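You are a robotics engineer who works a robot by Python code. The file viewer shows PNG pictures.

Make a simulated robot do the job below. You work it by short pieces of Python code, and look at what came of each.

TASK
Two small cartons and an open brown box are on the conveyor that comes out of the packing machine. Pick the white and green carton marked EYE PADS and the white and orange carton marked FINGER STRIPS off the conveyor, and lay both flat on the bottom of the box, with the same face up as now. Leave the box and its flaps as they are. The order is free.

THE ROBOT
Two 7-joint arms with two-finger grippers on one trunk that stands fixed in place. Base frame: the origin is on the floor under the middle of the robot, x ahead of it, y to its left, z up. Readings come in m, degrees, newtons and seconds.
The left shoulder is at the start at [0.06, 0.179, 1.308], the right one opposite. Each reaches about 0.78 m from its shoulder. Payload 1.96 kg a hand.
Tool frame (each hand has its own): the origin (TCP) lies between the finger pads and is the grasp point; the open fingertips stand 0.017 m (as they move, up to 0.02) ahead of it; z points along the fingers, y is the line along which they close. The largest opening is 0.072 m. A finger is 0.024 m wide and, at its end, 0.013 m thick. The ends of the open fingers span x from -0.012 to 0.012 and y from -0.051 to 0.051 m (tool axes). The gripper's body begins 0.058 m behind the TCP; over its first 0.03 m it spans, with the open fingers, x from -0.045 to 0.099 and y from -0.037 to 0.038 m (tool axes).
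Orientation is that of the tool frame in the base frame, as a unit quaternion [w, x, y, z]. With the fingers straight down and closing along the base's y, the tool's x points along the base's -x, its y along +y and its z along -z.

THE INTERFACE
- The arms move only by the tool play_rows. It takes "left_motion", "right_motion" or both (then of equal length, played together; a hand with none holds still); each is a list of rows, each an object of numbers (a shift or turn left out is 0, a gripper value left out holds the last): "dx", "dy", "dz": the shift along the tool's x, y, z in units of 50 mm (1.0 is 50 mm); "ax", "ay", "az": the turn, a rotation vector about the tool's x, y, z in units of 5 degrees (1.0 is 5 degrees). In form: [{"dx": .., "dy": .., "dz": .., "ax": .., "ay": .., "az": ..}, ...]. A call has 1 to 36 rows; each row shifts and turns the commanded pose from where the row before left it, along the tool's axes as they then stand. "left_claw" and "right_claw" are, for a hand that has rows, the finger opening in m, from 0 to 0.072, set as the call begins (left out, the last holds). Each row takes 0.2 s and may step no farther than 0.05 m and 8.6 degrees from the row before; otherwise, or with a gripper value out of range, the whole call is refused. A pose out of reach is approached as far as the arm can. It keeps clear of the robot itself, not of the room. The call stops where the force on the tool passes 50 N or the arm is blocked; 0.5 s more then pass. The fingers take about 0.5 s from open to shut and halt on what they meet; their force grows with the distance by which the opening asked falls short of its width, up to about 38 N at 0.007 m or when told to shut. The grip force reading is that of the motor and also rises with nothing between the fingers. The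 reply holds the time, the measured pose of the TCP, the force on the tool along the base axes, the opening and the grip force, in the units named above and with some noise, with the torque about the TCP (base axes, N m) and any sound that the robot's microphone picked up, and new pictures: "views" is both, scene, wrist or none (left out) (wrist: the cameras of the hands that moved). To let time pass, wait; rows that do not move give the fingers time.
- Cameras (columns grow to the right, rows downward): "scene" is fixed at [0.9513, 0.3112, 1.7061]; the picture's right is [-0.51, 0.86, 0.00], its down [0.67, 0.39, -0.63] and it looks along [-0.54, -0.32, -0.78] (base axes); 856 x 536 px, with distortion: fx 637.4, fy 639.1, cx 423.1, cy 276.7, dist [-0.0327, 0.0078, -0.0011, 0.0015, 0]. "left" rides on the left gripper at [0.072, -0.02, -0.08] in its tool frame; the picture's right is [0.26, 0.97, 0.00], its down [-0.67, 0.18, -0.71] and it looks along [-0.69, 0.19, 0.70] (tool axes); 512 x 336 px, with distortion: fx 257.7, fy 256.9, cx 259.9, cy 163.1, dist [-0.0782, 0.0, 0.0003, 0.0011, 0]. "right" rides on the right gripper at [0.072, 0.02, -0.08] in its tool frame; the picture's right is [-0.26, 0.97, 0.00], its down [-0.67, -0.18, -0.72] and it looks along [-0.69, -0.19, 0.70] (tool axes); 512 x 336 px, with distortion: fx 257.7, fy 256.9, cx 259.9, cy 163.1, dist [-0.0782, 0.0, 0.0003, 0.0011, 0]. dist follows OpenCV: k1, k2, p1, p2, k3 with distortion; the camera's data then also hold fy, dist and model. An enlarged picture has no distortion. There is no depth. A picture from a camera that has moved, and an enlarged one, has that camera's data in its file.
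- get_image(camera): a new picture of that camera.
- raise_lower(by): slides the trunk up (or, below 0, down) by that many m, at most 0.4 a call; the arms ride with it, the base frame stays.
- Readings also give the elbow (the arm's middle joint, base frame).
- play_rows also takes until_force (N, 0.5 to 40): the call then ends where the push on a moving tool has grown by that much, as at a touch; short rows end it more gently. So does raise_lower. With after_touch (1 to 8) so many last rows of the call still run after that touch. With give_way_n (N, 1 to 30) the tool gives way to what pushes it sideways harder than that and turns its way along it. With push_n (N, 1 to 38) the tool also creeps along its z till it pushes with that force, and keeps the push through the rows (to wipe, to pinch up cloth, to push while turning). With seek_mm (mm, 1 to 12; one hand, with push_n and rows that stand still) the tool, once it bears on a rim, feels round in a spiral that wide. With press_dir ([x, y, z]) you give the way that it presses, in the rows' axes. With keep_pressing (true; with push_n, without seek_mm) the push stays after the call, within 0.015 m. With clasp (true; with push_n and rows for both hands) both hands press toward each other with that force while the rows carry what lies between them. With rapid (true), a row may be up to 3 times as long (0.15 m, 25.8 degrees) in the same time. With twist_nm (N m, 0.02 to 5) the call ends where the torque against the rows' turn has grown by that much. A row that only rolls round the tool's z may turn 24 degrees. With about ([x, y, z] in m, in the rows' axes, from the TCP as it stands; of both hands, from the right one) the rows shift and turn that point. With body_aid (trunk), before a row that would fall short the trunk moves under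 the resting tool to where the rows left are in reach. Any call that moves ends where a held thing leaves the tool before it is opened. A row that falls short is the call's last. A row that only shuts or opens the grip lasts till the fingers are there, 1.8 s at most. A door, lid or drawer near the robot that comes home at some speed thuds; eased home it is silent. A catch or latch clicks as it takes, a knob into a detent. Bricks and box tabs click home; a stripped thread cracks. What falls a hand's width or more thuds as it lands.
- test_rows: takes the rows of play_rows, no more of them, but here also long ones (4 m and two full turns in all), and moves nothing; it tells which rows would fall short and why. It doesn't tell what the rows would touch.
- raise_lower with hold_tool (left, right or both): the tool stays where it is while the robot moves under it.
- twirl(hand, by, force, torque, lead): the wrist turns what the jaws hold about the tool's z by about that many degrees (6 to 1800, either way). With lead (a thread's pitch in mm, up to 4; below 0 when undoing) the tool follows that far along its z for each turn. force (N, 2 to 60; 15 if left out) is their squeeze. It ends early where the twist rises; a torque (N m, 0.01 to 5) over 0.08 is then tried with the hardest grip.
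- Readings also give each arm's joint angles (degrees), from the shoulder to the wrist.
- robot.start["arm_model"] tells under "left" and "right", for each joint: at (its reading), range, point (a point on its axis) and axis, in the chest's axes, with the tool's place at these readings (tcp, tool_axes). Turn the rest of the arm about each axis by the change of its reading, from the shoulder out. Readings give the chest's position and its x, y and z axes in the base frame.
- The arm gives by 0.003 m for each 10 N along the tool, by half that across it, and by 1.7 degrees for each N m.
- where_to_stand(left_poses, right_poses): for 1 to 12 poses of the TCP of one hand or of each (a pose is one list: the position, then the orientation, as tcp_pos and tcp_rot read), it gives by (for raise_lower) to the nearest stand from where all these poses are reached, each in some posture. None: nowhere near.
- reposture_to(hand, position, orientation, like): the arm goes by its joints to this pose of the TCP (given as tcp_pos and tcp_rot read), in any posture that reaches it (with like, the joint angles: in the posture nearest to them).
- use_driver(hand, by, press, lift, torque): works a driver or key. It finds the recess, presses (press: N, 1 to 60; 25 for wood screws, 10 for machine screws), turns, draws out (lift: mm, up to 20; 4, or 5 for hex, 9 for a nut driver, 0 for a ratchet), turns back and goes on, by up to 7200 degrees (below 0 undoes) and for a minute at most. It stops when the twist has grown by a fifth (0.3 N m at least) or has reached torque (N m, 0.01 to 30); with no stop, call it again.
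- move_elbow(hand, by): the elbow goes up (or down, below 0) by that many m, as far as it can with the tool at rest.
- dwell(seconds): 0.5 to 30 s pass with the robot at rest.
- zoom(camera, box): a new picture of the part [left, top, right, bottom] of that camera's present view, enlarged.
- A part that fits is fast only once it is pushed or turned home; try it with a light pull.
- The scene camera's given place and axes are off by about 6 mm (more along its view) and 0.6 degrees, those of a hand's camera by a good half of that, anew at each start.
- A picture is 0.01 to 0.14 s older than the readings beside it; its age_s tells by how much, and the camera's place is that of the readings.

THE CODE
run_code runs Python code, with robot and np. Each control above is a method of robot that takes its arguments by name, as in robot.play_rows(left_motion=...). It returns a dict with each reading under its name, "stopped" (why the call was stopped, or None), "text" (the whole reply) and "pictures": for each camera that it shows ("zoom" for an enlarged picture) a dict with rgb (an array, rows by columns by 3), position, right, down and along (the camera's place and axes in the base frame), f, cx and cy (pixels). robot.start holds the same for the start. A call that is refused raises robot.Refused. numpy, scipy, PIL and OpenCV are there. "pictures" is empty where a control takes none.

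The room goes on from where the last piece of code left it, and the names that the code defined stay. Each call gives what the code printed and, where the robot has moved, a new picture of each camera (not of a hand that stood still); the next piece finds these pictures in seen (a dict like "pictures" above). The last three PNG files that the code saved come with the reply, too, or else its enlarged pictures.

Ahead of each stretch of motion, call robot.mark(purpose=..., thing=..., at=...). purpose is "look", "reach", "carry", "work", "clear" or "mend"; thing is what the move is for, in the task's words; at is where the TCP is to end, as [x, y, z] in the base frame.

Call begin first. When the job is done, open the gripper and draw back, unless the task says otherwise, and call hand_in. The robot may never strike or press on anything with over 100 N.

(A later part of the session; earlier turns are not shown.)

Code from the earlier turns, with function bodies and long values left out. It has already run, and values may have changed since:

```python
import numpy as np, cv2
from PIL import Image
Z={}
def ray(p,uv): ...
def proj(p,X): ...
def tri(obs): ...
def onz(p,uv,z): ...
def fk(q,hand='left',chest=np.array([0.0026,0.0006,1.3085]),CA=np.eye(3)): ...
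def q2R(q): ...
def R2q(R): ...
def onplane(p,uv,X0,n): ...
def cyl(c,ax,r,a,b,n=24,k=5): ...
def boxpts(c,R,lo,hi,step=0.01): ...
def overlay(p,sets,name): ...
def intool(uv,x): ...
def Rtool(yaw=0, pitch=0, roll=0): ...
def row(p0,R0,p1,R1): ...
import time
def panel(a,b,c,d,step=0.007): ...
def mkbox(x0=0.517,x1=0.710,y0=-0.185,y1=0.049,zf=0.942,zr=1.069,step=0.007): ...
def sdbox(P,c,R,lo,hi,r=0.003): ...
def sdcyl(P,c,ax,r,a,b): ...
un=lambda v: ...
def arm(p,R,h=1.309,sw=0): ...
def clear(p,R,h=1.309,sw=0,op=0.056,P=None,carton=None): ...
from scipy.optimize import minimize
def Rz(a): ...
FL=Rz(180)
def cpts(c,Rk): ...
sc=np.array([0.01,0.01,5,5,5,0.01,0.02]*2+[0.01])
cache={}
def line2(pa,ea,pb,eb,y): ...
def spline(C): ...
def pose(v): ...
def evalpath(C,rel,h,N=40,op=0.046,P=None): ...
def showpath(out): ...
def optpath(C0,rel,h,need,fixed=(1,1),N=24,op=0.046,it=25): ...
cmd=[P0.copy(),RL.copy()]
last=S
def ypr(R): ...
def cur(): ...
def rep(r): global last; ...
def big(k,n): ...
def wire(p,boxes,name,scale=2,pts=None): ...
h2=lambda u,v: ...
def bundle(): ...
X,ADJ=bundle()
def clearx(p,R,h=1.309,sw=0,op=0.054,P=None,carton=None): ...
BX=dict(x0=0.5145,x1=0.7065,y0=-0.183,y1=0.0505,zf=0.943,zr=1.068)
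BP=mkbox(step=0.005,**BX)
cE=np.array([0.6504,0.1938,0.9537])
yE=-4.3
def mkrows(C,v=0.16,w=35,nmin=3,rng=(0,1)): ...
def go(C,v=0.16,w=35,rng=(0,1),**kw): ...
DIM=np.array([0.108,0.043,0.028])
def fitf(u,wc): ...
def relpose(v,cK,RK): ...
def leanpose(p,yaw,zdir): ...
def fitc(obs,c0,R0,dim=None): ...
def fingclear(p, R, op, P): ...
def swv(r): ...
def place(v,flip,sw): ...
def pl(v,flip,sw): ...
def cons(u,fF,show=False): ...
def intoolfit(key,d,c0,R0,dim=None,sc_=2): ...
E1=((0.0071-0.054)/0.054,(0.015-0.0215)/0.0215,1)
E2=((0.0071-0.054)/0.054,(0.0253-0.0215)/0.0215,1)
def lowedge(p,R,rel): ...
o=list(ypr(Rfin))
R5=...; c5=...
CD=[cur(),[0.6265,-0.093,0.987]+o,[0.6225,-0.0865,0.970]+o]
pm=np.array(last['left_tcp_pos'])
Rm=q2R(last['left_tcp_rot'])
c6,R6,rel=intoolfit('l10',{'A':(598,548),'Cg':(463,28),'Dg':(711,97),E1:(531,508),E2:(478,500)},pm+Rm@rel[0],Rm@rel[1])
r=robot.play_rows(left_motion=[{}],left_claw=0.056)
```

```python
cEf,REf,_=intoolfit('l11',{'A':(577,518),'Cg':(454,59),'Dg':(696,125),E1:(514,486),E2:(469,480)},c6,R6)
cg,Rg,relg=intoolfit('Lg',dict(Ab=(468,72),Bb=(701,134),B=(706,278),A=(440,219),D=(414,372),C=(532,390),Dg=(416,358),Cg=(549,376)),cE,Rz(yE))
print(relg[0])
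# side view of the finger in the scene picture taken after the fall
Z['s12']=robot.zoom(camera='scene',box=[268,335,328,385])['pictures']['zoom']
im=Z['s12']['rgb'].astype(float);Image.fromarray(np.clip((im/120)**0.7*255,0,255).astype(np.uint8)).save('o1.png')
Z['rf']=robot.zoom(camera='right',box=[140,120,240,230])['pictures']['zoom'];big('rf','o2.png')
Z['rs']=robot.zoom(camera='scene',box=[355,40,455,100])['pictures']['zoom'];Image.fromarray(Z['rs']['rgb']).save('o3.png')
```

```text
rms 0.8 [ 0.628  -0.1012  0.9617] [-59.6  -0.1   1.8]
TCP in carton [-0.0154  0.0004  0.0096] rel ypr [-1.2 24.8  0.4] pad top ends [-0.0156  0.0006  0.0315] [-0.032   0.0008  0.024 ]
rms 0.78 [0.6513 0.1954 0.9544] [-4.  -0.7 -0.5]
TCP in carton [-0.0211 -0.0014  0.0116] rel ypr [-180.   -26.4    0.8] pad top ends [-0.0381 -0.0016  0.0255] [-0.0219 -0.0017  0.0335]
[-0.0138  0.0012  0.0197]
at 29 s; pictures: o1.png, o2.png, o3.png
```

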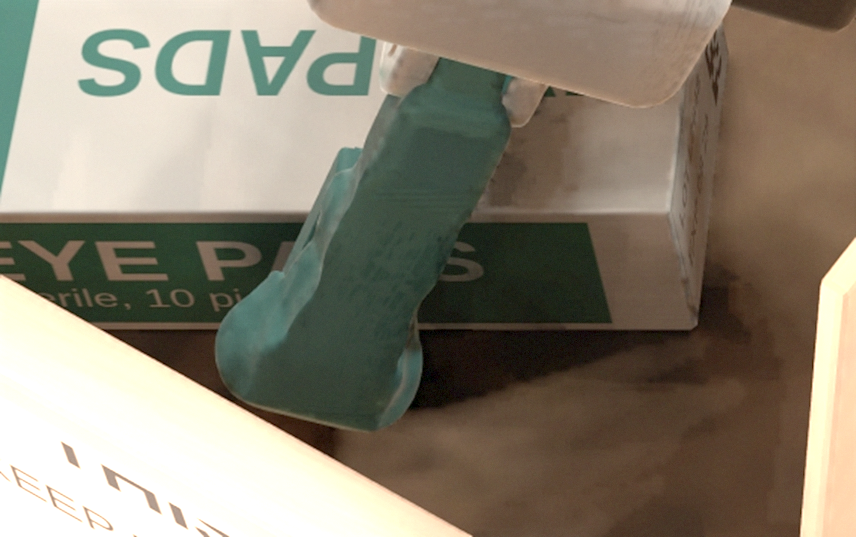

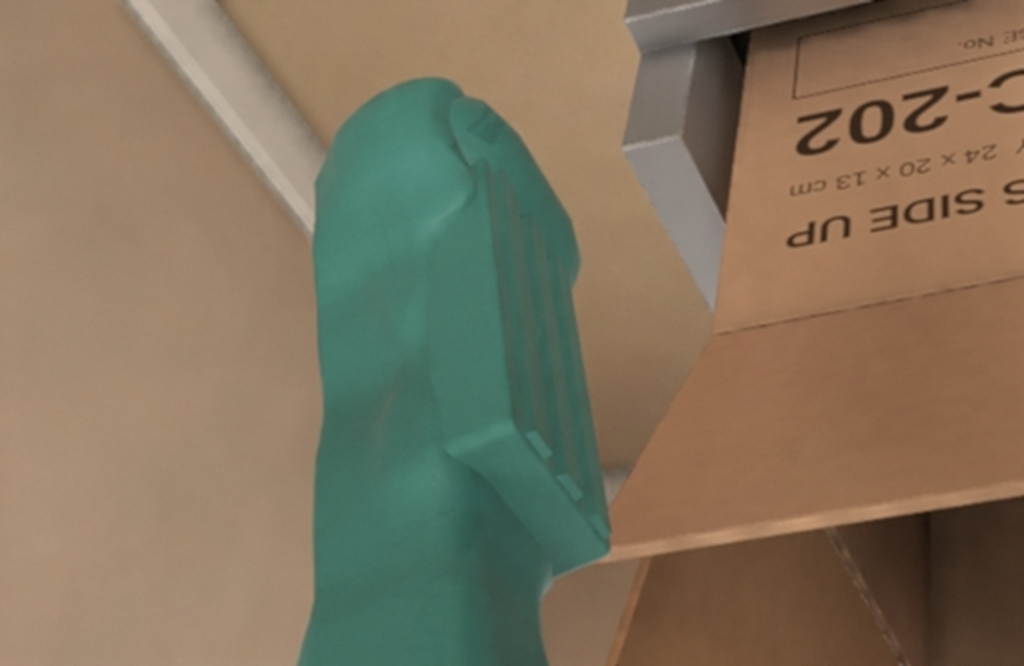

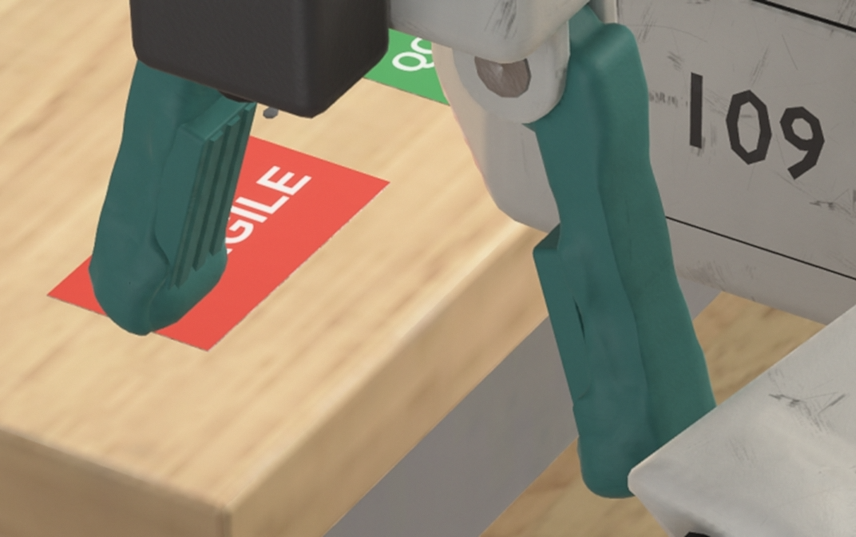

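```python
BX=dict(x0=0.5135,x1=0.7065,y0=-0.1855,y1=0.049,zf=0.945,zr=1.068)
BPc=mkbox(step=0.012,**BX);BP=mkbox(step=0.005,**BX)
EP=cpts(np.array([0.628,-0.099,0.959]),Rz(-59.6))
def con1(u,fl,sw,show=False):
    v=u*sc[7:];b=pl(v[:7],fl,sw)
    g=sdbox(EP,b[4],b[5],[-0.055,-0.022,-0.03],[0.055,0.022,0.03],0);g2=sdbox(EP,b[2],b[3],[-0.012,-0.042,-0.056],[0.012,0.042,0.02])
    if show: print('  ',{k:round(x*1000) for k,x in b[0].items() if x<0.03},round(b[1]['j6']),round(b[1]['j7']),round(b[1]['d'],3),b[4],round(g,3),round(g2,3))
    return np.array([(x-v[7])*100 for x in list(b[0].values())+[g,g2]]+[(51-b[1]['j6'])/5,(0.578-b[1]['d'])*100,(165-b[1]['j7']%360)/5 if fl else 1])
for fl,sw,v0,pm_ in((1,-25,[0.595,-0.01,-25,8,0,0,1.308,0],15),(0,0,[0.58,-0.015,60,5,0,0,1.308,0],15),(0,0,[0.65,-0.01,5,24,0,0.01,1.308,0],28)):
    b3=[(0.55,0.69),(-0.05,0.02),(-100,100),(0,pm_),(-3,4.5),(-0.01,0.01),(1.308,1.308),(-0.05,0.05)]
    r=minimize(lambda u:-u[7],np.array(v0)/sc[7:],method='SLSQP',bounds=[(a/s,b/s) for (a,b),s in zip(b3,sc[7:])],constraints=dict(type='ineq',fun=con1,args=(fl,sw)),options=dict(maxiter=50,eps=0.1));cache.clear()
    print(fl,r.x*sc[7:]);con1(r.x,fl,sw,True)
BPo=BP+[0,0.002,0]
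for pit in(5,10):
  for rol in(3,4.5,6):
    for sw in(0,-30):
        c,A=clearx([0.570,0.1007,0.964],Rtool(0,pit,rol)@FL,1.308,sw,op=0.056,P=BPo);print(pit,rol,sw,{k:round(x*1000) for k,x in c.items() if x<0.03},round(A['j6']),round(A['j7']%360))
```

```text
1 [  0.6012  -0.0015 -23.8669   7.9829  -3.      -0.0002   1.308    0.0064]
   {'brk': 28, 'wrist': 20, 'w2': 16, 'flange': 14, 'body': 6, 'motor': 16, 'fing': 6, 'cam': 17, 'c1': 27, 'c3': 7} 47 165 0.564 [ 0.6014 -0.0016  0.957 ] 0.006 0.009
0 [ 0.5667 -0.0113 70.1824  0.      0.5097  0.01    1.308   0.009 ]
   {'brk': 29, 'wrist': 29, 'w2': 22, 'flange': 17, 'body': 9, 'motor': 11, 'fing': 9, 'cam': 30, 'c1': 9, 'c3': 9} 51 91 0.56 [ 0.5634 -0.0207  0.957 ] 0.009 0.013
0 [ 0.6485 -0.0058  5.6327 22.9698 -3.      0.01    1.308   0.0096]
   {'tube': 20, 'brk': 24, 'w2': 26, 'flange': 27, 'body': 20, 'fing': 10, 'cam': 10, 'c2': 10, 'c3': 27} 40 40 0.578 [ 0.6385 -0.0068  0.957 ] 0.01 0.011
5 3 0 {'brk': 10, 'wrist': 2, 'w2': 11, 'flange': 17, 'body': 13, 'fing': 4} 36 185
5 3 -30 {'tube': 22, 'brk': 0, 'wrist': -2, 'w2': 8, 'flange': 17, 'body': 13, 'fing': 4} 42 162
5 4.5 0 {'brk': 16, 'wrist': 8, 'w2': 16, 'flange': 20, 'body': 15, 'fing': 4} 35 182
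5 4.5 -30 {'tube': 24, 'brk': 4, 'wrist': 2, 'w2': 12, 'flange': 20, 'body': 15, 'fing': 4} 43 160
5 6 0 {'brk': 20, 'wrist': 14, 'w2': 21, 'flange': 23, 'body': 16, 'fing': 4} 35 180
5 6 -30 {'tube': 26, 'brk': 8, 'wrist': 6, 'w2': 15, 'flange': 23, 'body': 16, 'fing': 4} 43 158
10 3 0 {'brk': 10, 'wrist': 2, 'w2': 11, 'flange': 17, 'body': 13, 'fing': 4} 27 186
10 3 -30 {'tube': 29, 'brk': -1, 'wrist': -2, 'w2': 7, 'flange': 17, 'body': 13, 'fing': 4} 35 157
10 4.5 0 {'brk': 15, 'wrist': 9, 'w2': 16, 'flange': 20, 'body': 15, 'fing': 4} 27 182
10 4.5 -30 {'tube': 29, 'brk': 3, 'wrist': 2, 'w2': 11, 'flange': 20, 'body': 15, 'fing': 4} 36 154
10 6 0 {'brk': 20, 'wrist': 14, 'w2': 21, 'flange': 23, 'body': 16, 'fing': 4} 27 179
10 6 -30 {'brk': 7, 'wrist': 5, 'w2': 15, 'flange': 23, 'body': 16, 'fing': 4} 36 152
at 29 s; pictures: none, as the robot has not moved
```

```python
for v0,pm_,sm in(([0.58,-0.015,60,5,0,0,1.308,0],15,0.018),([0.65,-0.01,5,24,0,0.01,1.308,0],28,0.018)):
  for rlo in(-2,3):
    b3=[(0.55,0.69),(-0.05,0.02),(-100,100),(0,pm_),(rlo,5),(-0.01,sm),(1.308,1.308),(-0.05,0.05)]
    r=minimize(lambda u:-u[7],np.array(v0)/sc[7:],method='SLSQP',bounds=[(a/s,b/s) for (a,b),s in zip(b3,sc[7:])],constraints=dict(type='ineq',fun=con1,args=(0,0)),options=dict(maxiter=50,eps=0.1));cache.clear()
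    print(r.x*sc[7:]);con1(r.x,0,0,True)
for pit,x in((0,0.58),(6,0.585),(22,0.588)):
  for rol in(5,7):
    for sw in(-15,0,20):
        c,A=clearx([x,0.1015,0.965],Rtool(0,pit,rol),1.308,sw,op=0.056,P=BPo);print(pit,rol,sw,{k:round(x*1000) for k,x in c.items() if x<0.025},round(A['j6']),round(A['j7']))
```

```text
[ 0.5818 -0.0044 57.3315 10.0239  0.8225  0.018   1.308   0.0089]
   {'tube': 29, 'brk': 21, 'w2': 20, 'flange': 22, 'body': 16, 'motor': 15, 'fing': 19, 'cam': 16, 'c1': 9, 'c3': 9} 51 88 0.565 [ 0.5721 -0.0196  0.957 ] 0.009 0.009
[ 0.5817 -0.0044 57.4481 13.8373  3.      0.018   1.308   0.0089]
   {'tube': 22, 'brk': 12, 'wrist': 21, 'w2': 10, 'flange': 14, 'body': 11, 'motor': 17, 'fing': 17, 'cam': 12, 'c1': 9, 'c3': 9} 46 94 0.557 [ 0.572  -0.0196  0.957 ] 0.009 0.009
[ 0.6549 -0.0072 -1.964  22.9051 -1.1734  0.018   1.308   0.0124]
   {'tube': 23, 'brk': 21, 'wrist': 22, 'w2': 17, 'flange': 21, 'body': 16, 'fing': 12, 'cam': 13, 'c2': 12} 37 27 0.578 [ 0.6369 -0.0066  0.957 ] 0.012 0.012
[ 0.6554 -0.0086 -1.8595 25.1953  3.      0.018   1.308   0.011 ]
   {'tube': 23, 'brk': 12, 'wrist': 11, 'w2': 11, 'flange': 15, 'body': 13, 'fing': 11, 'cam': 13, 'c2': 12} 29 25 0.57 [ 0.6374 -0.008   0.957 ] 0.011 0.013
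0 5 -15 {'brk': 14, 'wrist': 9, 'w2': 17, 'flange': 22, 'body': 16, 'fing': 5, 'cam': 22} 48 -7
0 5 0 {'brk': 18, 'wrist': 11, 'w2': 18, 'flange': 22, 'body': 16, 'fing': 5, 'cam': 22} 46 2
0 5 20 {'brk': 19, 'wrist': 6, 'w2': 15, 'flange': 22, 'body': 16, 'fing': 5, 'cam': 22} 47 14
0 7 -15 {'brk': 19, 'wrist': 14, 'w2': 22, 'body': 18, 'fing': 4, 'cam': 25} 49 -9
0 7 0 {'brk': 24, 'wrist': 18, 'w2': 24, 'body': 18, 'fing': 4, 'cam': 25} 46 -1
0 7 20 {'wrist': 13, 'w2': 21, 'body': 18, 'fing': 4, 'cam': 25} 47 12
6 5 -15 {'brk': 13, 'wrist': 8, 'w2': 16, 'flange': 22, 'body': 16, 'fing': 5, 'cam': 22} 39 -10
6 5 0 {'brk': 18, 'wrist': 11, 'w2': 18, 'flange': 22, 'body': 16, 'fing': 5, 'cam': 22} 37 2
6 5 20 {'brk': 18, 'wrist': 5, 'w2': 14, 'flange': 22, 'body': 16, 'fing': 5, 'cam': 22} 38 18
6 7 -15 {'brk': 18, 'wrist': 13, 'w2': 21, 'body': 18, 'fing': 4, 'cam': 25} 39 -13
6 7 0 {'brk': 24, 'wrist': 18, 'w2': 24, 'body': 18, 'fing': 4, 'cam': 25} 37 -2
6 7 20 {'wrist': 12, 'w2': 20, 'body': 18, 'fing': 4, 'cam': 25} 38 15
22 5 -15 {'brk': 10, 'wrist': 3, 'w2': 13, 'flange': 22, 'body': 15, 'fing': 5} 16 -35
22 5 0 {'brk': 18, 'wrist': 12, 'w2': 20, 'flange': 22, 'body': 15, 'fing': 5} 10 0
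22 5 20 {'brk': 15, 'wrist': 5, 'w2': 14, 'flange': 22, 'body': 15, 'fing': 5} 16 50
22 7 -15 {'brk': 14, 'wrist': 9, 'w2': 18, 'flange': 25, 'body': 17, 'fing': 4} 17 -41
22 7 0 {'brk': 24, 'wrist': 18, 'w2': 22, 'flange': 25, 'body': 17, 'fing': 4} 11 -12
22 7 20 {'brk': 20, 'wrist': 9, 'w2': 18, 'flange': 25, 'body': 17, 'fing': 4} 14 45
at 29 s; pictures: none, as the robot has not moved
```

```python
cF=np.array([0.5702,0.1007,0.9535]);yF=0.1;DIMF=np.array([0.1083,0.0437,0.028])
preF=[0.581,0.1085,1.03,yF,10,6]
c0=np.array(cur())
C0=[c0,c0+[-0.006,0.012,0.06,0,0,0],[0.612,-0.055,1.13,100,-12,14],[0.605,-0.01,1.22,70,2,18],[0.595,0.08,1.25,35,12,15],[0.58,0.145,1.2,8,14,8],[0.577,0.125,1.1,0,11,6],preF]
t=time.time()
CR=optpath(C0,None,1.308,lambda s,v:0.015 if s<0.1 else np.interp(v[2],[1.03,1.1,1.2],[0.011,0.018,0.025]),fixed=(2,1),op=0.056,it=14)
print(time.time()-t);print(CR);showpath(evalpath(CR,None,1.308,30,op=0.056,P=BPo))
rows,_,_=mkrows(CR,0.17,38);print(len(rows),robot.test_rows(left_motion=rows)['text'])
```

```text
16.289836406707764
[[  0.6225  -0.0865   0.97   119.     -25.       2.    ]
 [  0.6165  -0.0745   1.03   119.     -25.       2.    ]
 [  0.6074  -0.0379   1.0956 101.4178 -17.659    6.4822]
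 [  0.5924   0.01     1.2202  79.5309  -6.7091  15.6142]
 [  0.5869   0.1078   1.2283  54.7039   0.9571  16.6255]
 [  0.5852   0.1522   1.1426  29.0168   5.4761  13.7384]
 [  0.5817   0.1231   1.0682   8.941    8.184    8.6044]
 [  0.581    0.1085   1.03     0.1     10.       6.    ]]
[ 0.622 -0.086  0.97 ] [119. -25.   2.] [('tube', 20), ('cam', 34)] j6 40 j7 124 d 0.579
[ 0.62  -0.08   0.999] [118. -25.   2.] [('fing', 40), ('wrist', 41)] j6 38 j7 121 d 0.567
[ 0.617 -0.072  1.024] [116. -24.   3.] [('fing', 42), ('wrist', 44)] j6 38 j7 119 d 0.559
[ 0.614 -0.064  1.046] [113. -23.   4.] [('fing', 45), ('motor', 46)] j6 40 j7 117 d 0.553
[ 0.612 -0.055  1.066] [110. -21.   5.] [('motor', 43), ('fing', 47)] j6 42 j7 114 d 0.548
[ 0.609 -0.046  1.085] [106. -19.   6.] [('motor', 40), ('fing', 50)] j6 44 j7 111 d 0.544
[ 0.607 -0.037  1.104] [101. -17.   7.] [('motor', 38), ('flange', 51)] j6 46 j7 108 d 0.539
[ 0.604 -0.028  1.123] [ 97. -15.   9.] [('motor', 37), ('flange', 54)] j6 47 j7 105 d 0.535
[ 0.602 -0.02   1.143] [ 93. -14.  10.] [('motor', 39), ('body', 61)] j6 48 j7 102 d 0.53
[ 0.599 -0.01   1.161] [ 89. -12.  11.] [('motor', 48), ('fing', 62)] j6 49 j7 99 d 0.526
[ 0.597 -0.     1.179] [ 85. -10.  13.] [('fing', 53), ('motor', 61)] j6 50 j7 95 d 0.521
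[0.595 0.011 1.193] [81. -8. 14.] [('fing', 42), ('motor', 76)] j6 51 j7 91 d 0.517
[0.593 0.023 1.205] [77. -7. 15.] [('fing', 31), ('body', 86)] j6 51 j7 86 d 0.512
[0.592 0.037 1.213] [73. -5. 15.] [('fing', 25), ('body', 94)] j6 51 j7 81 d 0.508
[0.59  0.052 1.219] [69. -4. 16.] [('fing', 25), ('body', 100)] j6 51 j7 76 d 0.504
[0.589 0.066 1.22 ] [65. -2. 16.] [('fing', 28), ('body', 103)] j6 51 j7 70 d 0.501
[0.588 0.08  1.219] [61. -1. 16.] [('fing', 32), ('body', 103)] j6 50 j7 64 d 0.497
[0.588 0.094 1.215] [56.  0. 16.] [('fing', 36), ('body', 103)] j6 50 j7 58 d 0.495
[0.587 0.106 1.208] [52.  1. 16.] [('fing', 35), ('body', 103)] j6 49 j7 52 d 0.492
[0.587 0.116 1.199] [48.  2. 16.] [('fing', 29), ('body', 98)] j6 48 j7 45 d 0.49
[0.586 0.125 1.187] [43.  3. 15.] [('fing', 23), ('body', 90)] j6 47 j7 40 d 0.489
[0.586 0.131 1.173] [39.  4. 15.] [('fing', 20), ('cam', 78)] j6 46 j7 34 d 0.488
[0.585 0.136 1.158] [34.  4. 14.] [('fing', 23), ('cam', 64)] j6 45 j7 28 d 0.488
[0.585 0.137 1.142] [29.  5. 13.] [('fing', 27), ('cam', 50)] j6 44 j7 23 d 0.488
[0.584 0.137 1.124] [24.  6. 12.] [('fing', 28), ('cam', 33)] j6 42 j7 18 d 0.489
[0.583 0.134 1.106] [19.  7. 11.] [('cam', 19), ('fing', 27)] j6 41 j7 14 d 0.49
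[0.583 0.129 1.088] [15.  7. 10.] [('cam', 16), ('fing', 25)] j6 39 j7 10 d 0.492
[0.582 0.123 1.069] [10.  8.  9.] [('cam', 20), ('fing', 22)] j6 37 j7 6 d 0.494
[0.581 0.116 1.05 ] [5. 9. 7.] [('fing', 18), ('body', 20)] j6 35 j7 3 d 0.496
[0.581 0.108 1.03 ] [ 0. 10.  6.] [('fing', 12), ('body', 17)] j6 33 j7 0 d 0.499
27 every row is in reach
at 29 s; pictures: scene
```

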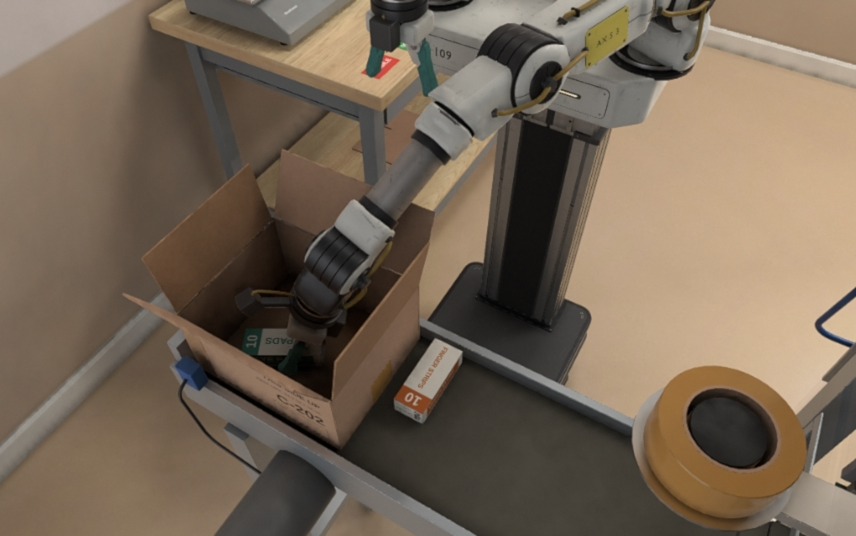

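```python
CR[3,2]+=0.007;CR[4,2]+=0.009;CR[5,1]+=0.005;CR[5,2]+=0.005;CR[3,5]+=1;CR[4,5]+=1;CR[4,3]=50;CR[4,4]=3;CR[5,3]=19;CR[5,4]=8;CR[6,3]=2;CR[6,4]=10
o_=evalpath(CR,None,1.308,40,op=0.056,P=BPo);print([round(min(c.values())*1000) for v,c,A in o_],max(A['j6'] for v,c,A in o_))
robot.mark(purpose='reach',thing='white and orange carton marked FINGER STRIPS',at=preF[:3])
r=go(CR,v=0.17,w=38)
Z['l12']=robot.zoom(camera='left',box=[60,0,410,230])['pictures']['zoom'];big('l12','o1.png')
Z['s13']=robot.zoom(camera='scene',box=[200,220,520,440])['pictures']['zoom'];Image.fromarray(Z['s13']['rgb']).save('o2.png')
Z['r13']=robot.zoom(camera='right',box=[350,70,512,230])['pictures']['zoom'];big('r13','o3.png')
print(swv(r))
```

```text
[20, 39, 41, 43, 45, 44, 42, 39, 38, 38, 38, 42, 50, 57, 49, 41, 34, 31, 30, 33, 35, 38, 42, 44, 43, 39, 34, 28, 23, 22, 25, 28, 29, 29, 28, 26, 24, 21, 17, 12] 50.710950139833265
28 rows; aim [ 0.581   0.1085  1.03    0.1    10.      6.    ]
stopped None t 35.2 pos [0.5816, 0.1078, 1.0301] ypr [0.4 9.5 6.1] F [-0.1, -0.4, -0.8] T [-0.01, -0.02, 0.02] w 0.0564 0.0
 q [-3.2, 58.8, 4.1, 77.5, 2.9, 33.5, 3.6] elbow [0.31, 0.1614, 1.4178] chest [0.0031, -0.0011, 1.3078] right [0.331, -0.0809, 1.2344]
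  left joints allow a turn about the tool's z of [210.0, -200.0]
3
at 35 s; pictures: scene, left, o1.png, o2.png, o3.png
```

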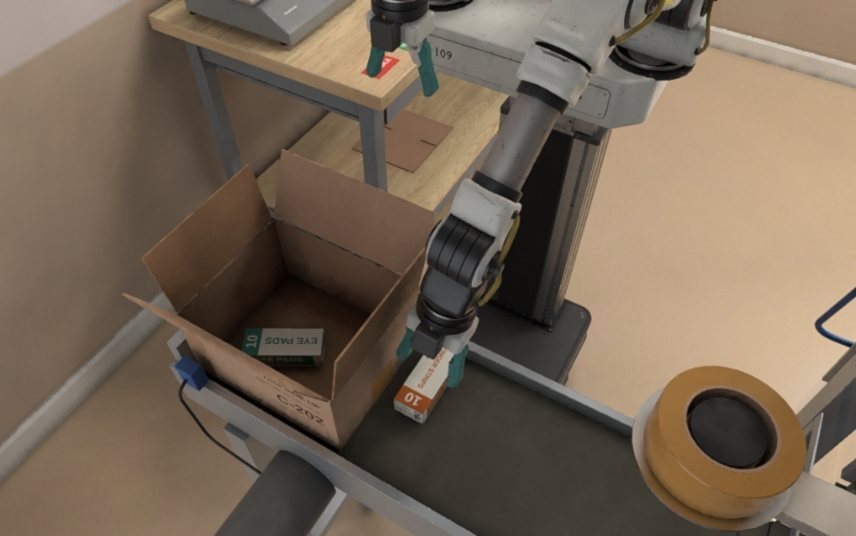

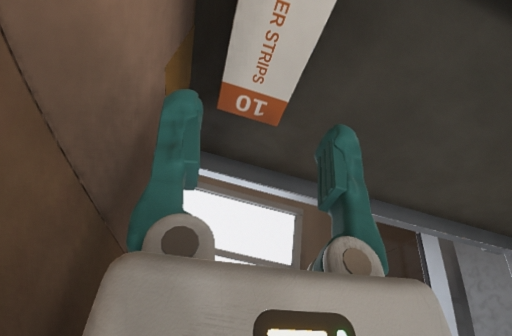

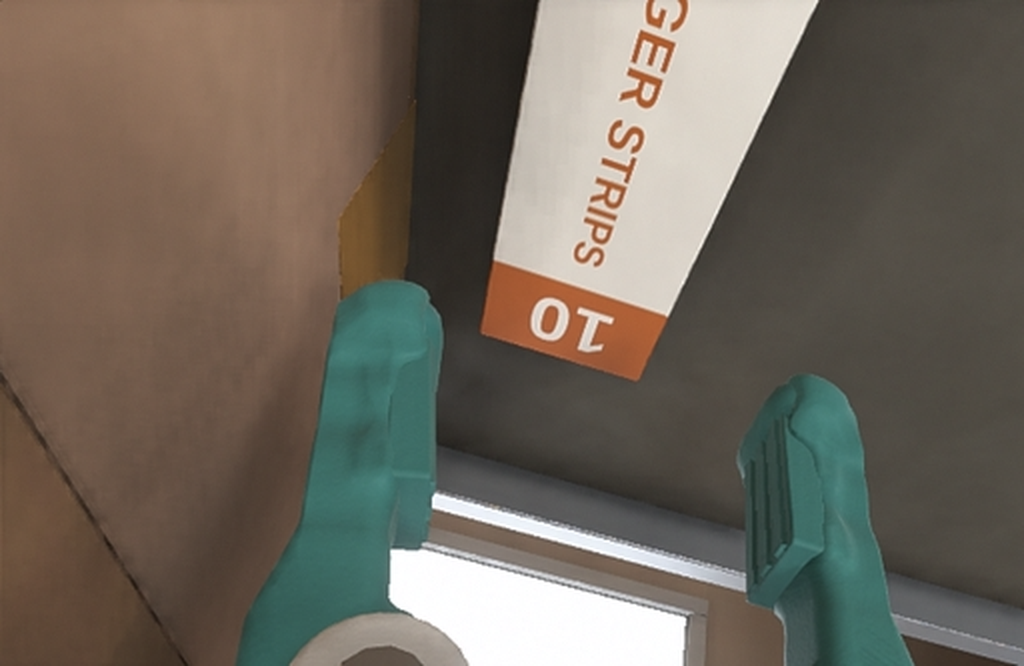

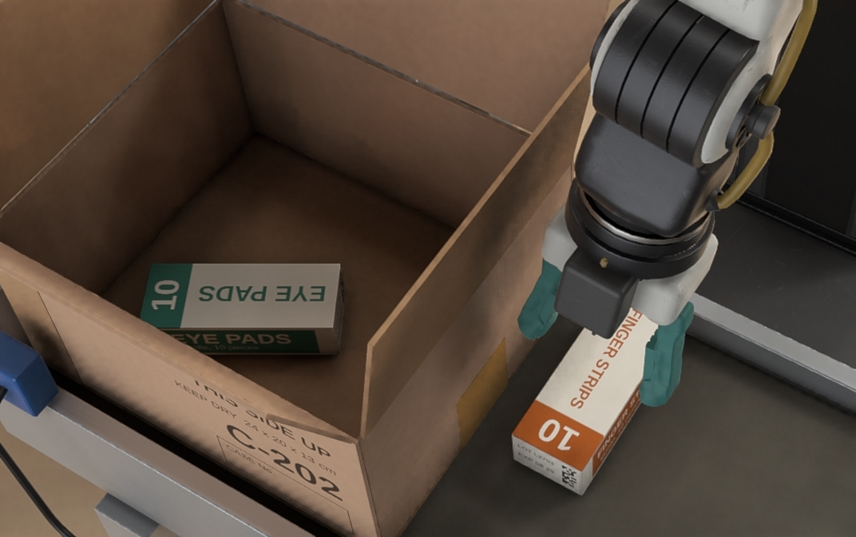

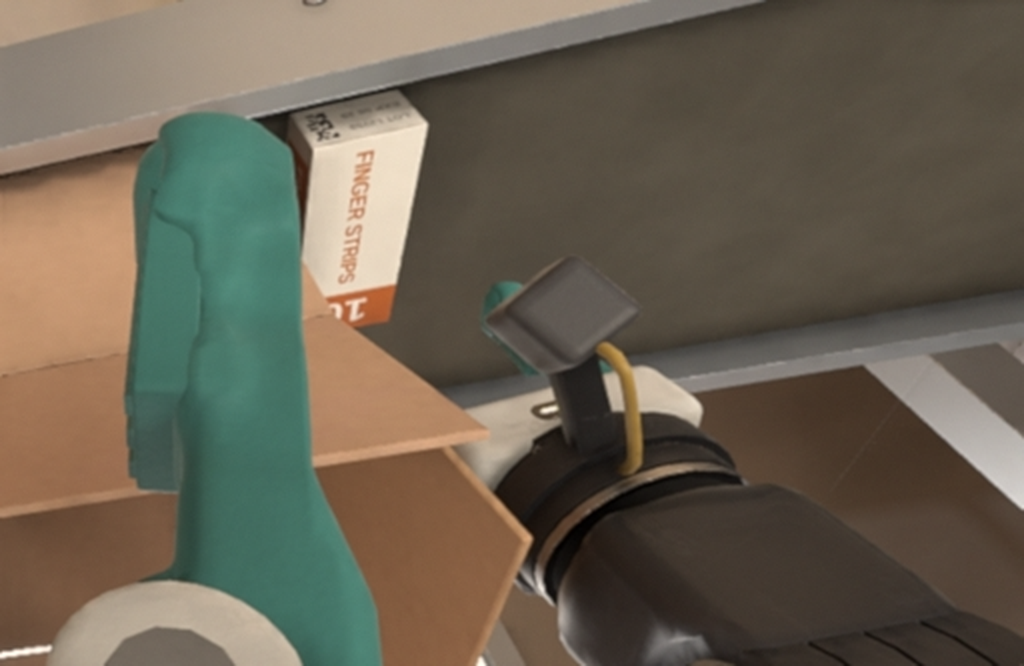

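```python
for P_,z in((Z['l12'],0.9684),(ADJ('l12'),0.9675)):
    Q=[onz(P_,h2(*u),z) for u in[(480,334),(638,381),(539,0),(819,0)]];print(np.array(Q),Q[1][1]-Q[0][1],Q[3][1]-Q[2][1],(Q[0]+Q[1])/2,(Q[2]+Q[3])/2)
    print('wall foot',onz(P_,h2(418,0),0.942),onz(P_,h2(407,270),0.942))
print('E in box',[onz(ADJ('s13'),u,0.973) for u in[(339,263),(334,328),(137,327),(150,263)]])
gF=[0.585,0.1012,0.965,yF,10,6]
FP=boxpts(cF,Rz(yF),-DIMF/2,DIMF/2,0.003)
CG=[cur(),[0.584,0.1035,0.995,yF,10,6],gF]
for x,c,A in evalpath(CG,None,1.308,8,op=0.056,P=BPo):
    print(x.round(3),{k:round(y*1000) for k,y in c.items() if y<0.02},'carton',fingclear(*pose(x),0.056,FP),'wall',fingclear(*pose(x),0.056,BPo)[0]-1.5)
```

```text
[[0.6246 0.0787 0.9684]
 [0.6239 0.1221 0.9684]
 [0.5459 0.0783 0.9684]
 [0.5315 0.1217 0.9684]] 0.043441205578763034 0.04340156843043423 [0.6243 0.1004 0.9684] [0.5387 0.1    0.9684]
wall foot [0.564  0.0507 0.942 ] [0.6348 0.0516 0.942 ]
[[0.624  0.0782 0.9675]
 [0.6233 0.121  0.9675]
 [0.5463 0.0779 0.9675]
 [0.5322 0.1208 0.9675]] 0.04285420654946277 0.04285947501596166 [0.6236 0.0996 0.9675] [0.5392 0.0993 0.9675]
wall foot [0.5639 0.0507 0.942 ] [0.6335 0.0515 0.942 ]
E in box [array([ 0.5842, -0.0617,  0.973 ]), array([ 0.621 , -0.0385,  0.973 ]), array([ 0.6753, -0.1331,  0.973 ]), array([ 0.6385, -0.155 ,  0.973 ])]
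[ 0.581  0.108  1.03   0.1   10.     6.   ] {'w2': 19, 'flange': 18, 'body': 17, 'fing': 12} carton [45.7 42.  98.4] wall 10.5
[ 0.582  0.107  1.02   0.1   10.     6.   ] {'w2': 19, 'flange': 19, 'body': 17, 'fing': 10} carton [36.2 32.6 88.4] wall 9.1
[ 0.583  0.106  1.01   0.1   10.     6.   ] {'wrist': 17, 'w2': 19, 'flange': 19, 'body': 18, 'fing': 9} carton [27.2 23.7 78.6] wall 7.800000000000001
[ 0.583  0.105  1.001  0.1   10.     6.   ] {'wrist': 15, 'w2': 19, 'body': 19, 'fing': 8} carton [18.9 16.  69. ] wall 6.6
[ 0.584  0.104  0.992  0.1   10.     6.   ] {'wrist': 14, 'w2': 19, 'body': 19, 'fing': 7} carton [12.2 10.7 59.7] wall 5.6
[ 0.584  0.103  0.983  0.1   10.     6.   ] {'wrist': 14, 'w2': 20, 'body': 18, 'fing': 6} carton [ 8.9  8.8 50.6] wall 4.8
[ 0.585  0.102  0.974  0.1   10.     6.   ] {'wrist': 15, 'body': 17, 'fing': 5} carton [ 7.1  7.2 41.7] wall 4.1
[ 0.585  0.101  0.965  0.1   10.     6.   ] {'wrist': 15, 'body': 17, 'fing': 4} carton [ 5.1  5.7 33. ] wall 3.3
at 35 s; pictures: none, as the robot has not moved
```

```python
gF=[0.584,0.1008,0.9645,yF,10,5.7]
CG=[cur(),[0.583,0.1035,0.995,yF,10,6],gF]
robot.mark(purpose='reach',thing='white and orange carton marked FINGER STRIPS',at=gF[:3])
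r=go(CG,v=0.08,until_force=3)
if r and not r['stopped']:
    r=robot.play_rows(left_motion=[{}],left_claw=0.040);rep(r)
Z['l14']=robot.zoom(camera='left',box=[110,0,410,300])['pictures']['zoom'];big('l14','o1.png')
```

```text
8 rows; aim [ 0.584   0.1008  0.9645  0.1    10.      5.7   ]
stopped None t 38.6 pos [0.5824, 0.1012, 0.9674] ypr [0.4 9.5 6.1] F [0.0, 0.0, 0.2] T [0.01, 0.01, -0.02] w 0.0564 0.1
 q [-4.3, 69.7, 3.9, 70.5, 2.8, 29.7, 3.9] elbow [0.3274, 0.1561, 1.3707] chest [0.0031, -0.0012, 1.3078] right [0.331, -0.081, 1.2344]
  left joints allow a turn about the tool's z of [210.0, -200.0]
stopped None t 39.6 pos [0.5822, 0.1014, 0.9673] ypr [0.4 9.5 6.1] F [-0.6, 0.0, -0.2] T [-0.06, -0.06, -0.04] w 0.0445 14.2
 q [-4.3, 69.7, 3.9, 70.5, 2.8, 29.7, 3.9] elbow [0.3259, 0.1596, 1.367] chest [0.0031, -0.0011, 1.3078] right [0.331, -0.081, 1.2344]
  left_mean force [0.11, 0.05, 0.02]
  right_mean force [-0.02, 0.07, 0.0]
  left joints allow a turn about the tool's z of [210.0, -200.0]
at 40 s; pictures: scene, left, o1.png
```

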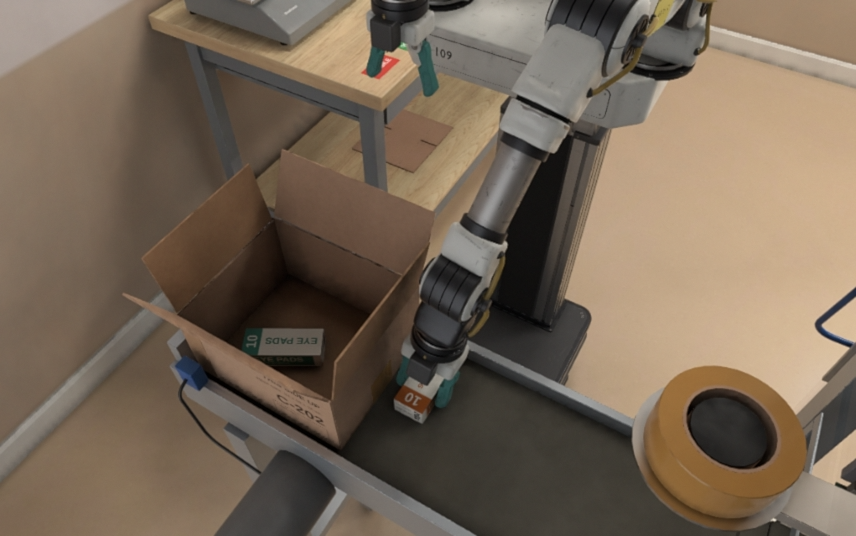

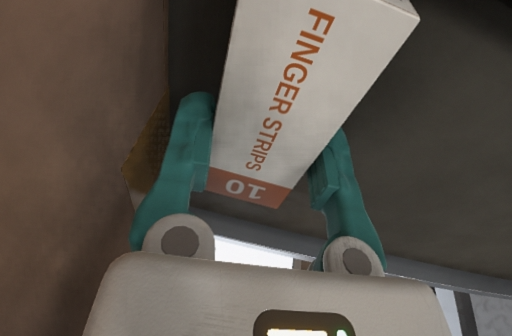

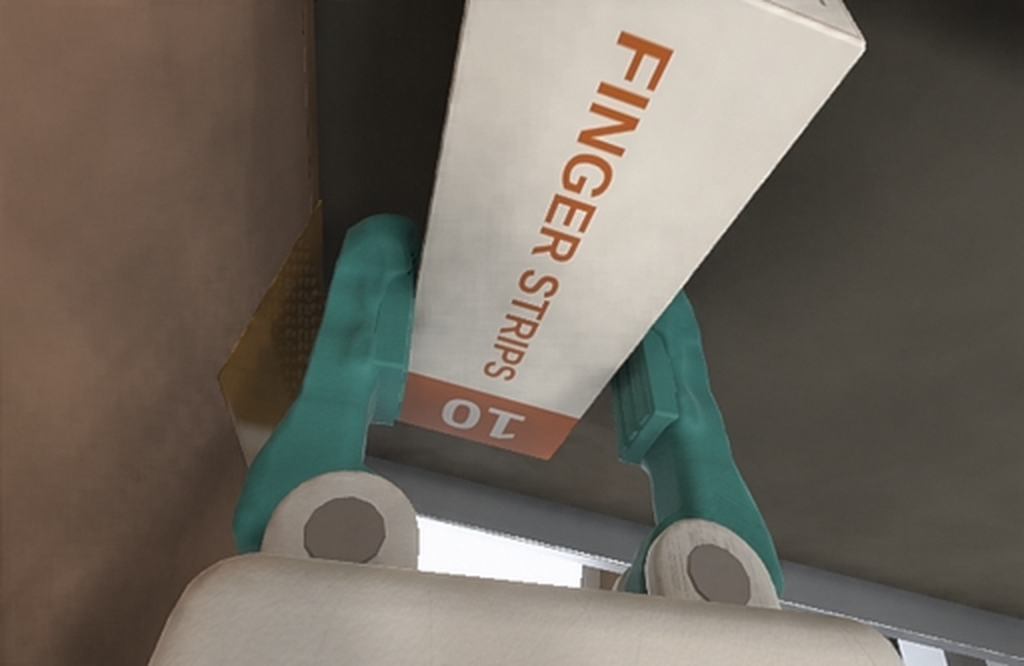

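```python
dF={'B':(865,46),'C':(548,459),'D':(399,421),'Cg':(580,419),'Dg':(408,371)}
cF1,RF1,relF=intoolfit('l14',dF,cF,Rz(yF),DIMF);print(relF[0],ypr(relF[1].T))
EP=cpts(np.array([0.629,-0.098,0.959]),Rz(-59.8))
b3=[(0.55,0.69),(-0.05,0.02),(-100,100),(9.5,10),(2,5),(0.0125,0.0125),(1.308,1.308),(-0.05,0.05)]
r_=minimize(lambda u:-u[7],np.array([0.58,-0.01,58,10,2,0.0125,1.308,0])/sc[7:],method='SLSQP',bounds=[(a/s,b/s) for (a,b),s in zip(b3,sc[7:])],constraints=dict(type='ineq',fun=con1,args=(0,-10)),options=dict(maxiter=50,eps=0.1));cache.clear()
v=r_.x*sc[7:];print(v);con1(r_.x,0,-10,True)
eF=[v[0],v[1],0.972,v[2],v[3],v[4]]
c0=np.array(cur())
C0=[c0,c0+[0,0.008,0.06,0,0,0],[0.585,0.15,1.14,0,12,8],[0.59,0.12,1.25,10,16,10],[0.595,0.01,1.25,30,16,12],[0.595,-0.025,1.13,50,13,8],np.array(eF)+[0.004,-0.004,0.06,0,0,2],eF]
CF=optpath(C0,relF,1.308,lambda s,v:np.interp(v[2],[0.97,1.03,1.1,1.2],[0.005,0.011,0.02,0.033]),fixed=(2,1),it=14)
print(CF);showpath(evalpath(CF,relF,1.308,30,P=np.vstack([BP,EP])))
rows,_,_=mkrows(CF,0.13,30);print(len(rows),robot.test_rows(left_motion=rows)['text'])
```

```text
rms 1.57 [0.5697 0.1015 0.9524] [-0.6 -3.1 -1.1]
TCP in carton [ 0.0117 -0.0015  0.0138] rel ypr [-178.8   -6.5   -5.1] pad top ends [ 0.0005 -0.0001  0.0325] [0.0184 0.0005 0.0346]
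[0.0131 0.003  0.0121] [1.2364 6.4557 5.1045]
[ 0.5749 -0.0088 63.2513  9.5     2.      0.0125  1.308   0.0084]
   {'tube': 25, 'brk': 16, 'w2': 15, 'flange': 15, 'body': 8, 'motor': 18, 'fing': 13, 'cam': 19, 'c1': 10, 'c3': 8} 49 90 0.56 [ 0.5692 -0.0199  0.957 ] 0.008 0.008
[[ 0.584   0.1008  0.9645  0.1    10.      5.7   ]
 [ 0.584   0.1088  1.0245  0.1    10.      5.7   ]
 [ 0.588   0.1476  1.1287  4.1972 10.0913  7.9552]
 [ 0.588   0.137   1.2486 10.4712 11.4222 10.9963]
 [ 0.5849 -0.0123  1.2308 22.9574 15.1932  8.8188]
 [ 0.6037 -0.0259  1.1139 43.8529 13.1157  6.3664]
 [ 0.5853 -0.0144  1.0176 56.6782 10.7427  3.3665]
 [ 0.5749 -0.0088  0.972  63.2513  9.5     2.    ]]
[0.584 0.101 0.964] [ 0. 10.  6.] [('fing', 11), ('wrist', 16)] j6 30 j7 0 d 0.519
[0.584 0.106 0.995] [ 0. 10.  6.] [('fing', 16), ('wrist', 18)] j6 31 j7 0 d 0.51
[0.585 0.112 1.024] [ 1. 10.  6.] [('fing', 22), ('body', 24)] j6 33 j7 0 d 0.503
[0.585 0.119 1.052] [ 1. 10.  6.] [('body', 26), ('flange', 28)] j6 35 j7 0 d 0.498
[0.586 0.126 1.078] [ 2. 10.  7.] [('body', 28), ('fing', 30)] j6 38 j7 0 d 0.494
[0.587 0.132 1.103] [ 3. 10.  7.] [('body', 32), ('fing', 32)] j6 40 j7 0 d 0.492
[0.587 0.137 1.127] [ 4. 10.  8.] [('fing', 34), ('body', 43)] j6 42 j7 1 d 0.491
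[0.588 0.139 1.15 ] [ 6. 10.  9.] [('fing', 33), ('carton', 47)] j6 45 j7 2 d 0.491
[0.588 0.14  1.172] [ 7. 11.  9.] [('fing', 30), ('carton', 43)] j6 47 j7 3 d 0.491
[0.588 0.137 1.19 ] [ 8. 11.  9.] [('fing', 32), ('carton', 38)] j6 49 j7 5 d 0.492
[0.588 0.131 1.207] [ 9. 11. 10.] [('carton', 33), ('fing', 38)] j6 50 j7 8 d 0.493
[0.588 0.121 1.22 ] [11. 12. 10.] [('carton', 32), ('fing', 45)] j6 51 j7 11 d 0.494
[0.587 0.108 1.229] [12. 12. 10.] [('carton', 35), ('fing', 51)] j6 51 j7 15 d 0.494
[0.587 0.091 1.234] [14. 12. 10.] [('carton', 37), ('fing', 53)] j6 51 j7 20 d 0.495
[0.587 0.072 1.235] [16. 13. 10.] [('carton', 37), ('fing', 51)] j6 50 j7 26 d 0.496
[0.587 0.052 1.233] [18. 13. 10.] [('carton', 36), ('fing', 45)] j6 50 j7 32 d 0.499
[0.587 0.033 1.228] [21. 14.  9.] [('carton', 38), ('fing', 38)] j6 50 j7 38 d 0.502
[0.588 0.016 1.219] [23. 14.  9.] [('carton', 35), ('fing', 37)] j6 50 j7 44 d 0.506
[0.589 0.003 1.207] [26. 14.  9.] [('carton', 32), ('fing', 35)] j6 49 j7 50 d 0.511
[ 0.591 -0.007  1.192] [29. 14.  8.] [('carton', 32), ('fing', 37)] j6 50 j7 56 d 0.516
[ 0.593 -0.014  1.175] [33. 14.  8.] [('carton', 34), ('fing', 40)] j6 50 j7 61 d 0.521
[ 0.595 -0.018  1.156] [36. 14.  7.] [('carton', 32), ('fing', 41)] j6 50 j7 66 d 0.526
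[ 0.596 -0.02   1.136] [39. 13.  7.] [('carton', 29), ('fing', 40)] j6 50 j7 70 d 0.531
[ 0.596 -0.021  1.114] [43. 13.  6.] [('carton', 21), ('fing', 37)] j6 50 j7 74 d 0.535
[ 0.595 -0.02   1.091] [46. 12.  6.] [('carton', 18), ('fing', 33)] j6 50 j7 78 d 0.539
[ 0.593 -0.019  1.068] [50. 12.  5.] [('carton', 16), ('fing', 32)] j6 50 j7 82 d 0.543
[ 0.589 -0.017  1.044] [53. 11.  4.] [('carton', 14), ('cam', 29)] j6 49 j7 85 d 0.547
[ 0.585 -0.014  1.02 ] [56. 11.  3.] [('carton', 11), ('body', 19)] j6 49 j7 89 d 0.55
[ 0.58  -0.012  0.996] [60. 10.  3.] [('carton', 7), ('fing', 8)] j6 49 j7 92 d 0.554
[ 0.575 -0.009  0.972] [63. 10.  2.] [('carton', 5), ('body', 9)] j6 49 j7 95 d 0.558
31 every row is in reach
at 40 s; pictures: scene
```

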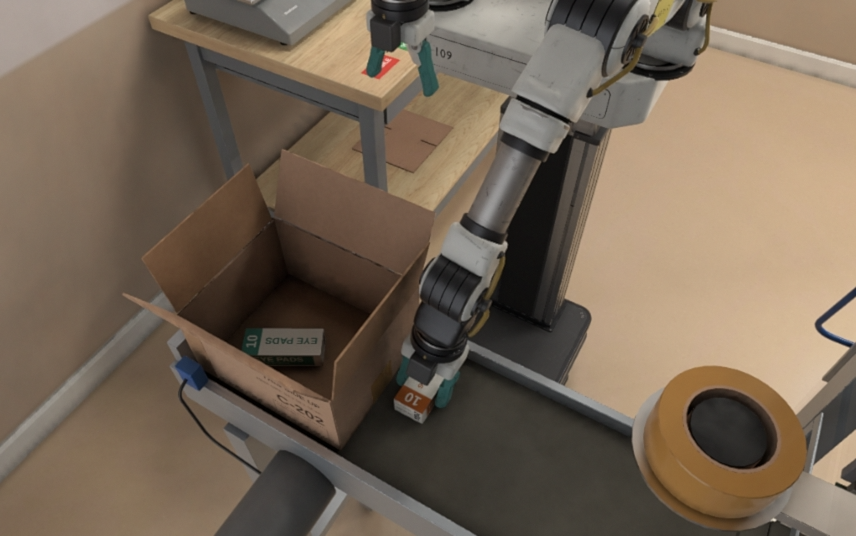

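```python
robot.mark(purpose='carry',thing='white and orange carton marked FINGER STRIPS',at=[float(x) for x in eF[:3]])
r=go(CF,v=0.1,w=30,rng=(0,0.055))
Z['l15']=robot.zoom(camera='left',box=[110,0,410,300])['pictures']['zoom'];big('l15','o1.png')
def shift(k1,k2):
    out=[]
    for (u,v) in[(320,35),(290,100),(258,170),(242,209),(172,264)]:
        g=[cv2.resize(cv2.cvtColor(Z[k]['rgb'],cv2.COLOR_RGB2GRAY),None,fx=4,fy=4,interpolation=cv2.INTER_CUBIC) for k in(k1,k2)]
        t=g[0][(v-16)*4:(v+16)*4,(u-22)*4:(u+22)*4];s=g[1][(v-30)*4:(v+30)*4,(u-36)*4:(u+36)*4]
        _,mx,_,l=cv2.minMaxLoc(cv2.matchTemplate(s,t,cv2.TM_CCOEFF_NORMED));out.append((l[0]/4-14,l[1]/4-14,round(mx,2)))
    print(out,'f',Z[k1]['f'])
shift('l14','l15')
Z['s15']=robot.zoom(camera='scene',box=[360,310,500,440])['pictures']['zoom'];Image.fromarray(Z['s15']['rgb']).save('o2.png')
```

```text
6 rows; aim [ 0.5844  0.1095  1.0123  0.5226 10.0135  5.9312]
stopped None t 41.2 pos [0.5826, 0.1109, 1.0134] ypr [1.  9.6 6.2] F [0.2, 0.8, -0.3] T [0.01, 0.0, -0.02] w 0.0445 14.6
 q [-3.1, 61.8, 4.0, 75.5, 3.0, 32.6, 3.8] elbow [0.3118, 0.1601, 1.4094] chest [0.0032, -0.0011, 1.3078] right [0.3311, -0.0809, 1.2344]
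  left joints allow a turn about the tool's z of [210.0, -200.0]
[(0.0, 0.0, 1.0), (0.0, 0.0, 1.0), (0.0, 0.0, 1.0), (0.25, -0.5, 0.56), (0.0, 0.0, 1.0)] f 267.0
at 41 s; pictures: scene, left, o1.png, o2.png
```

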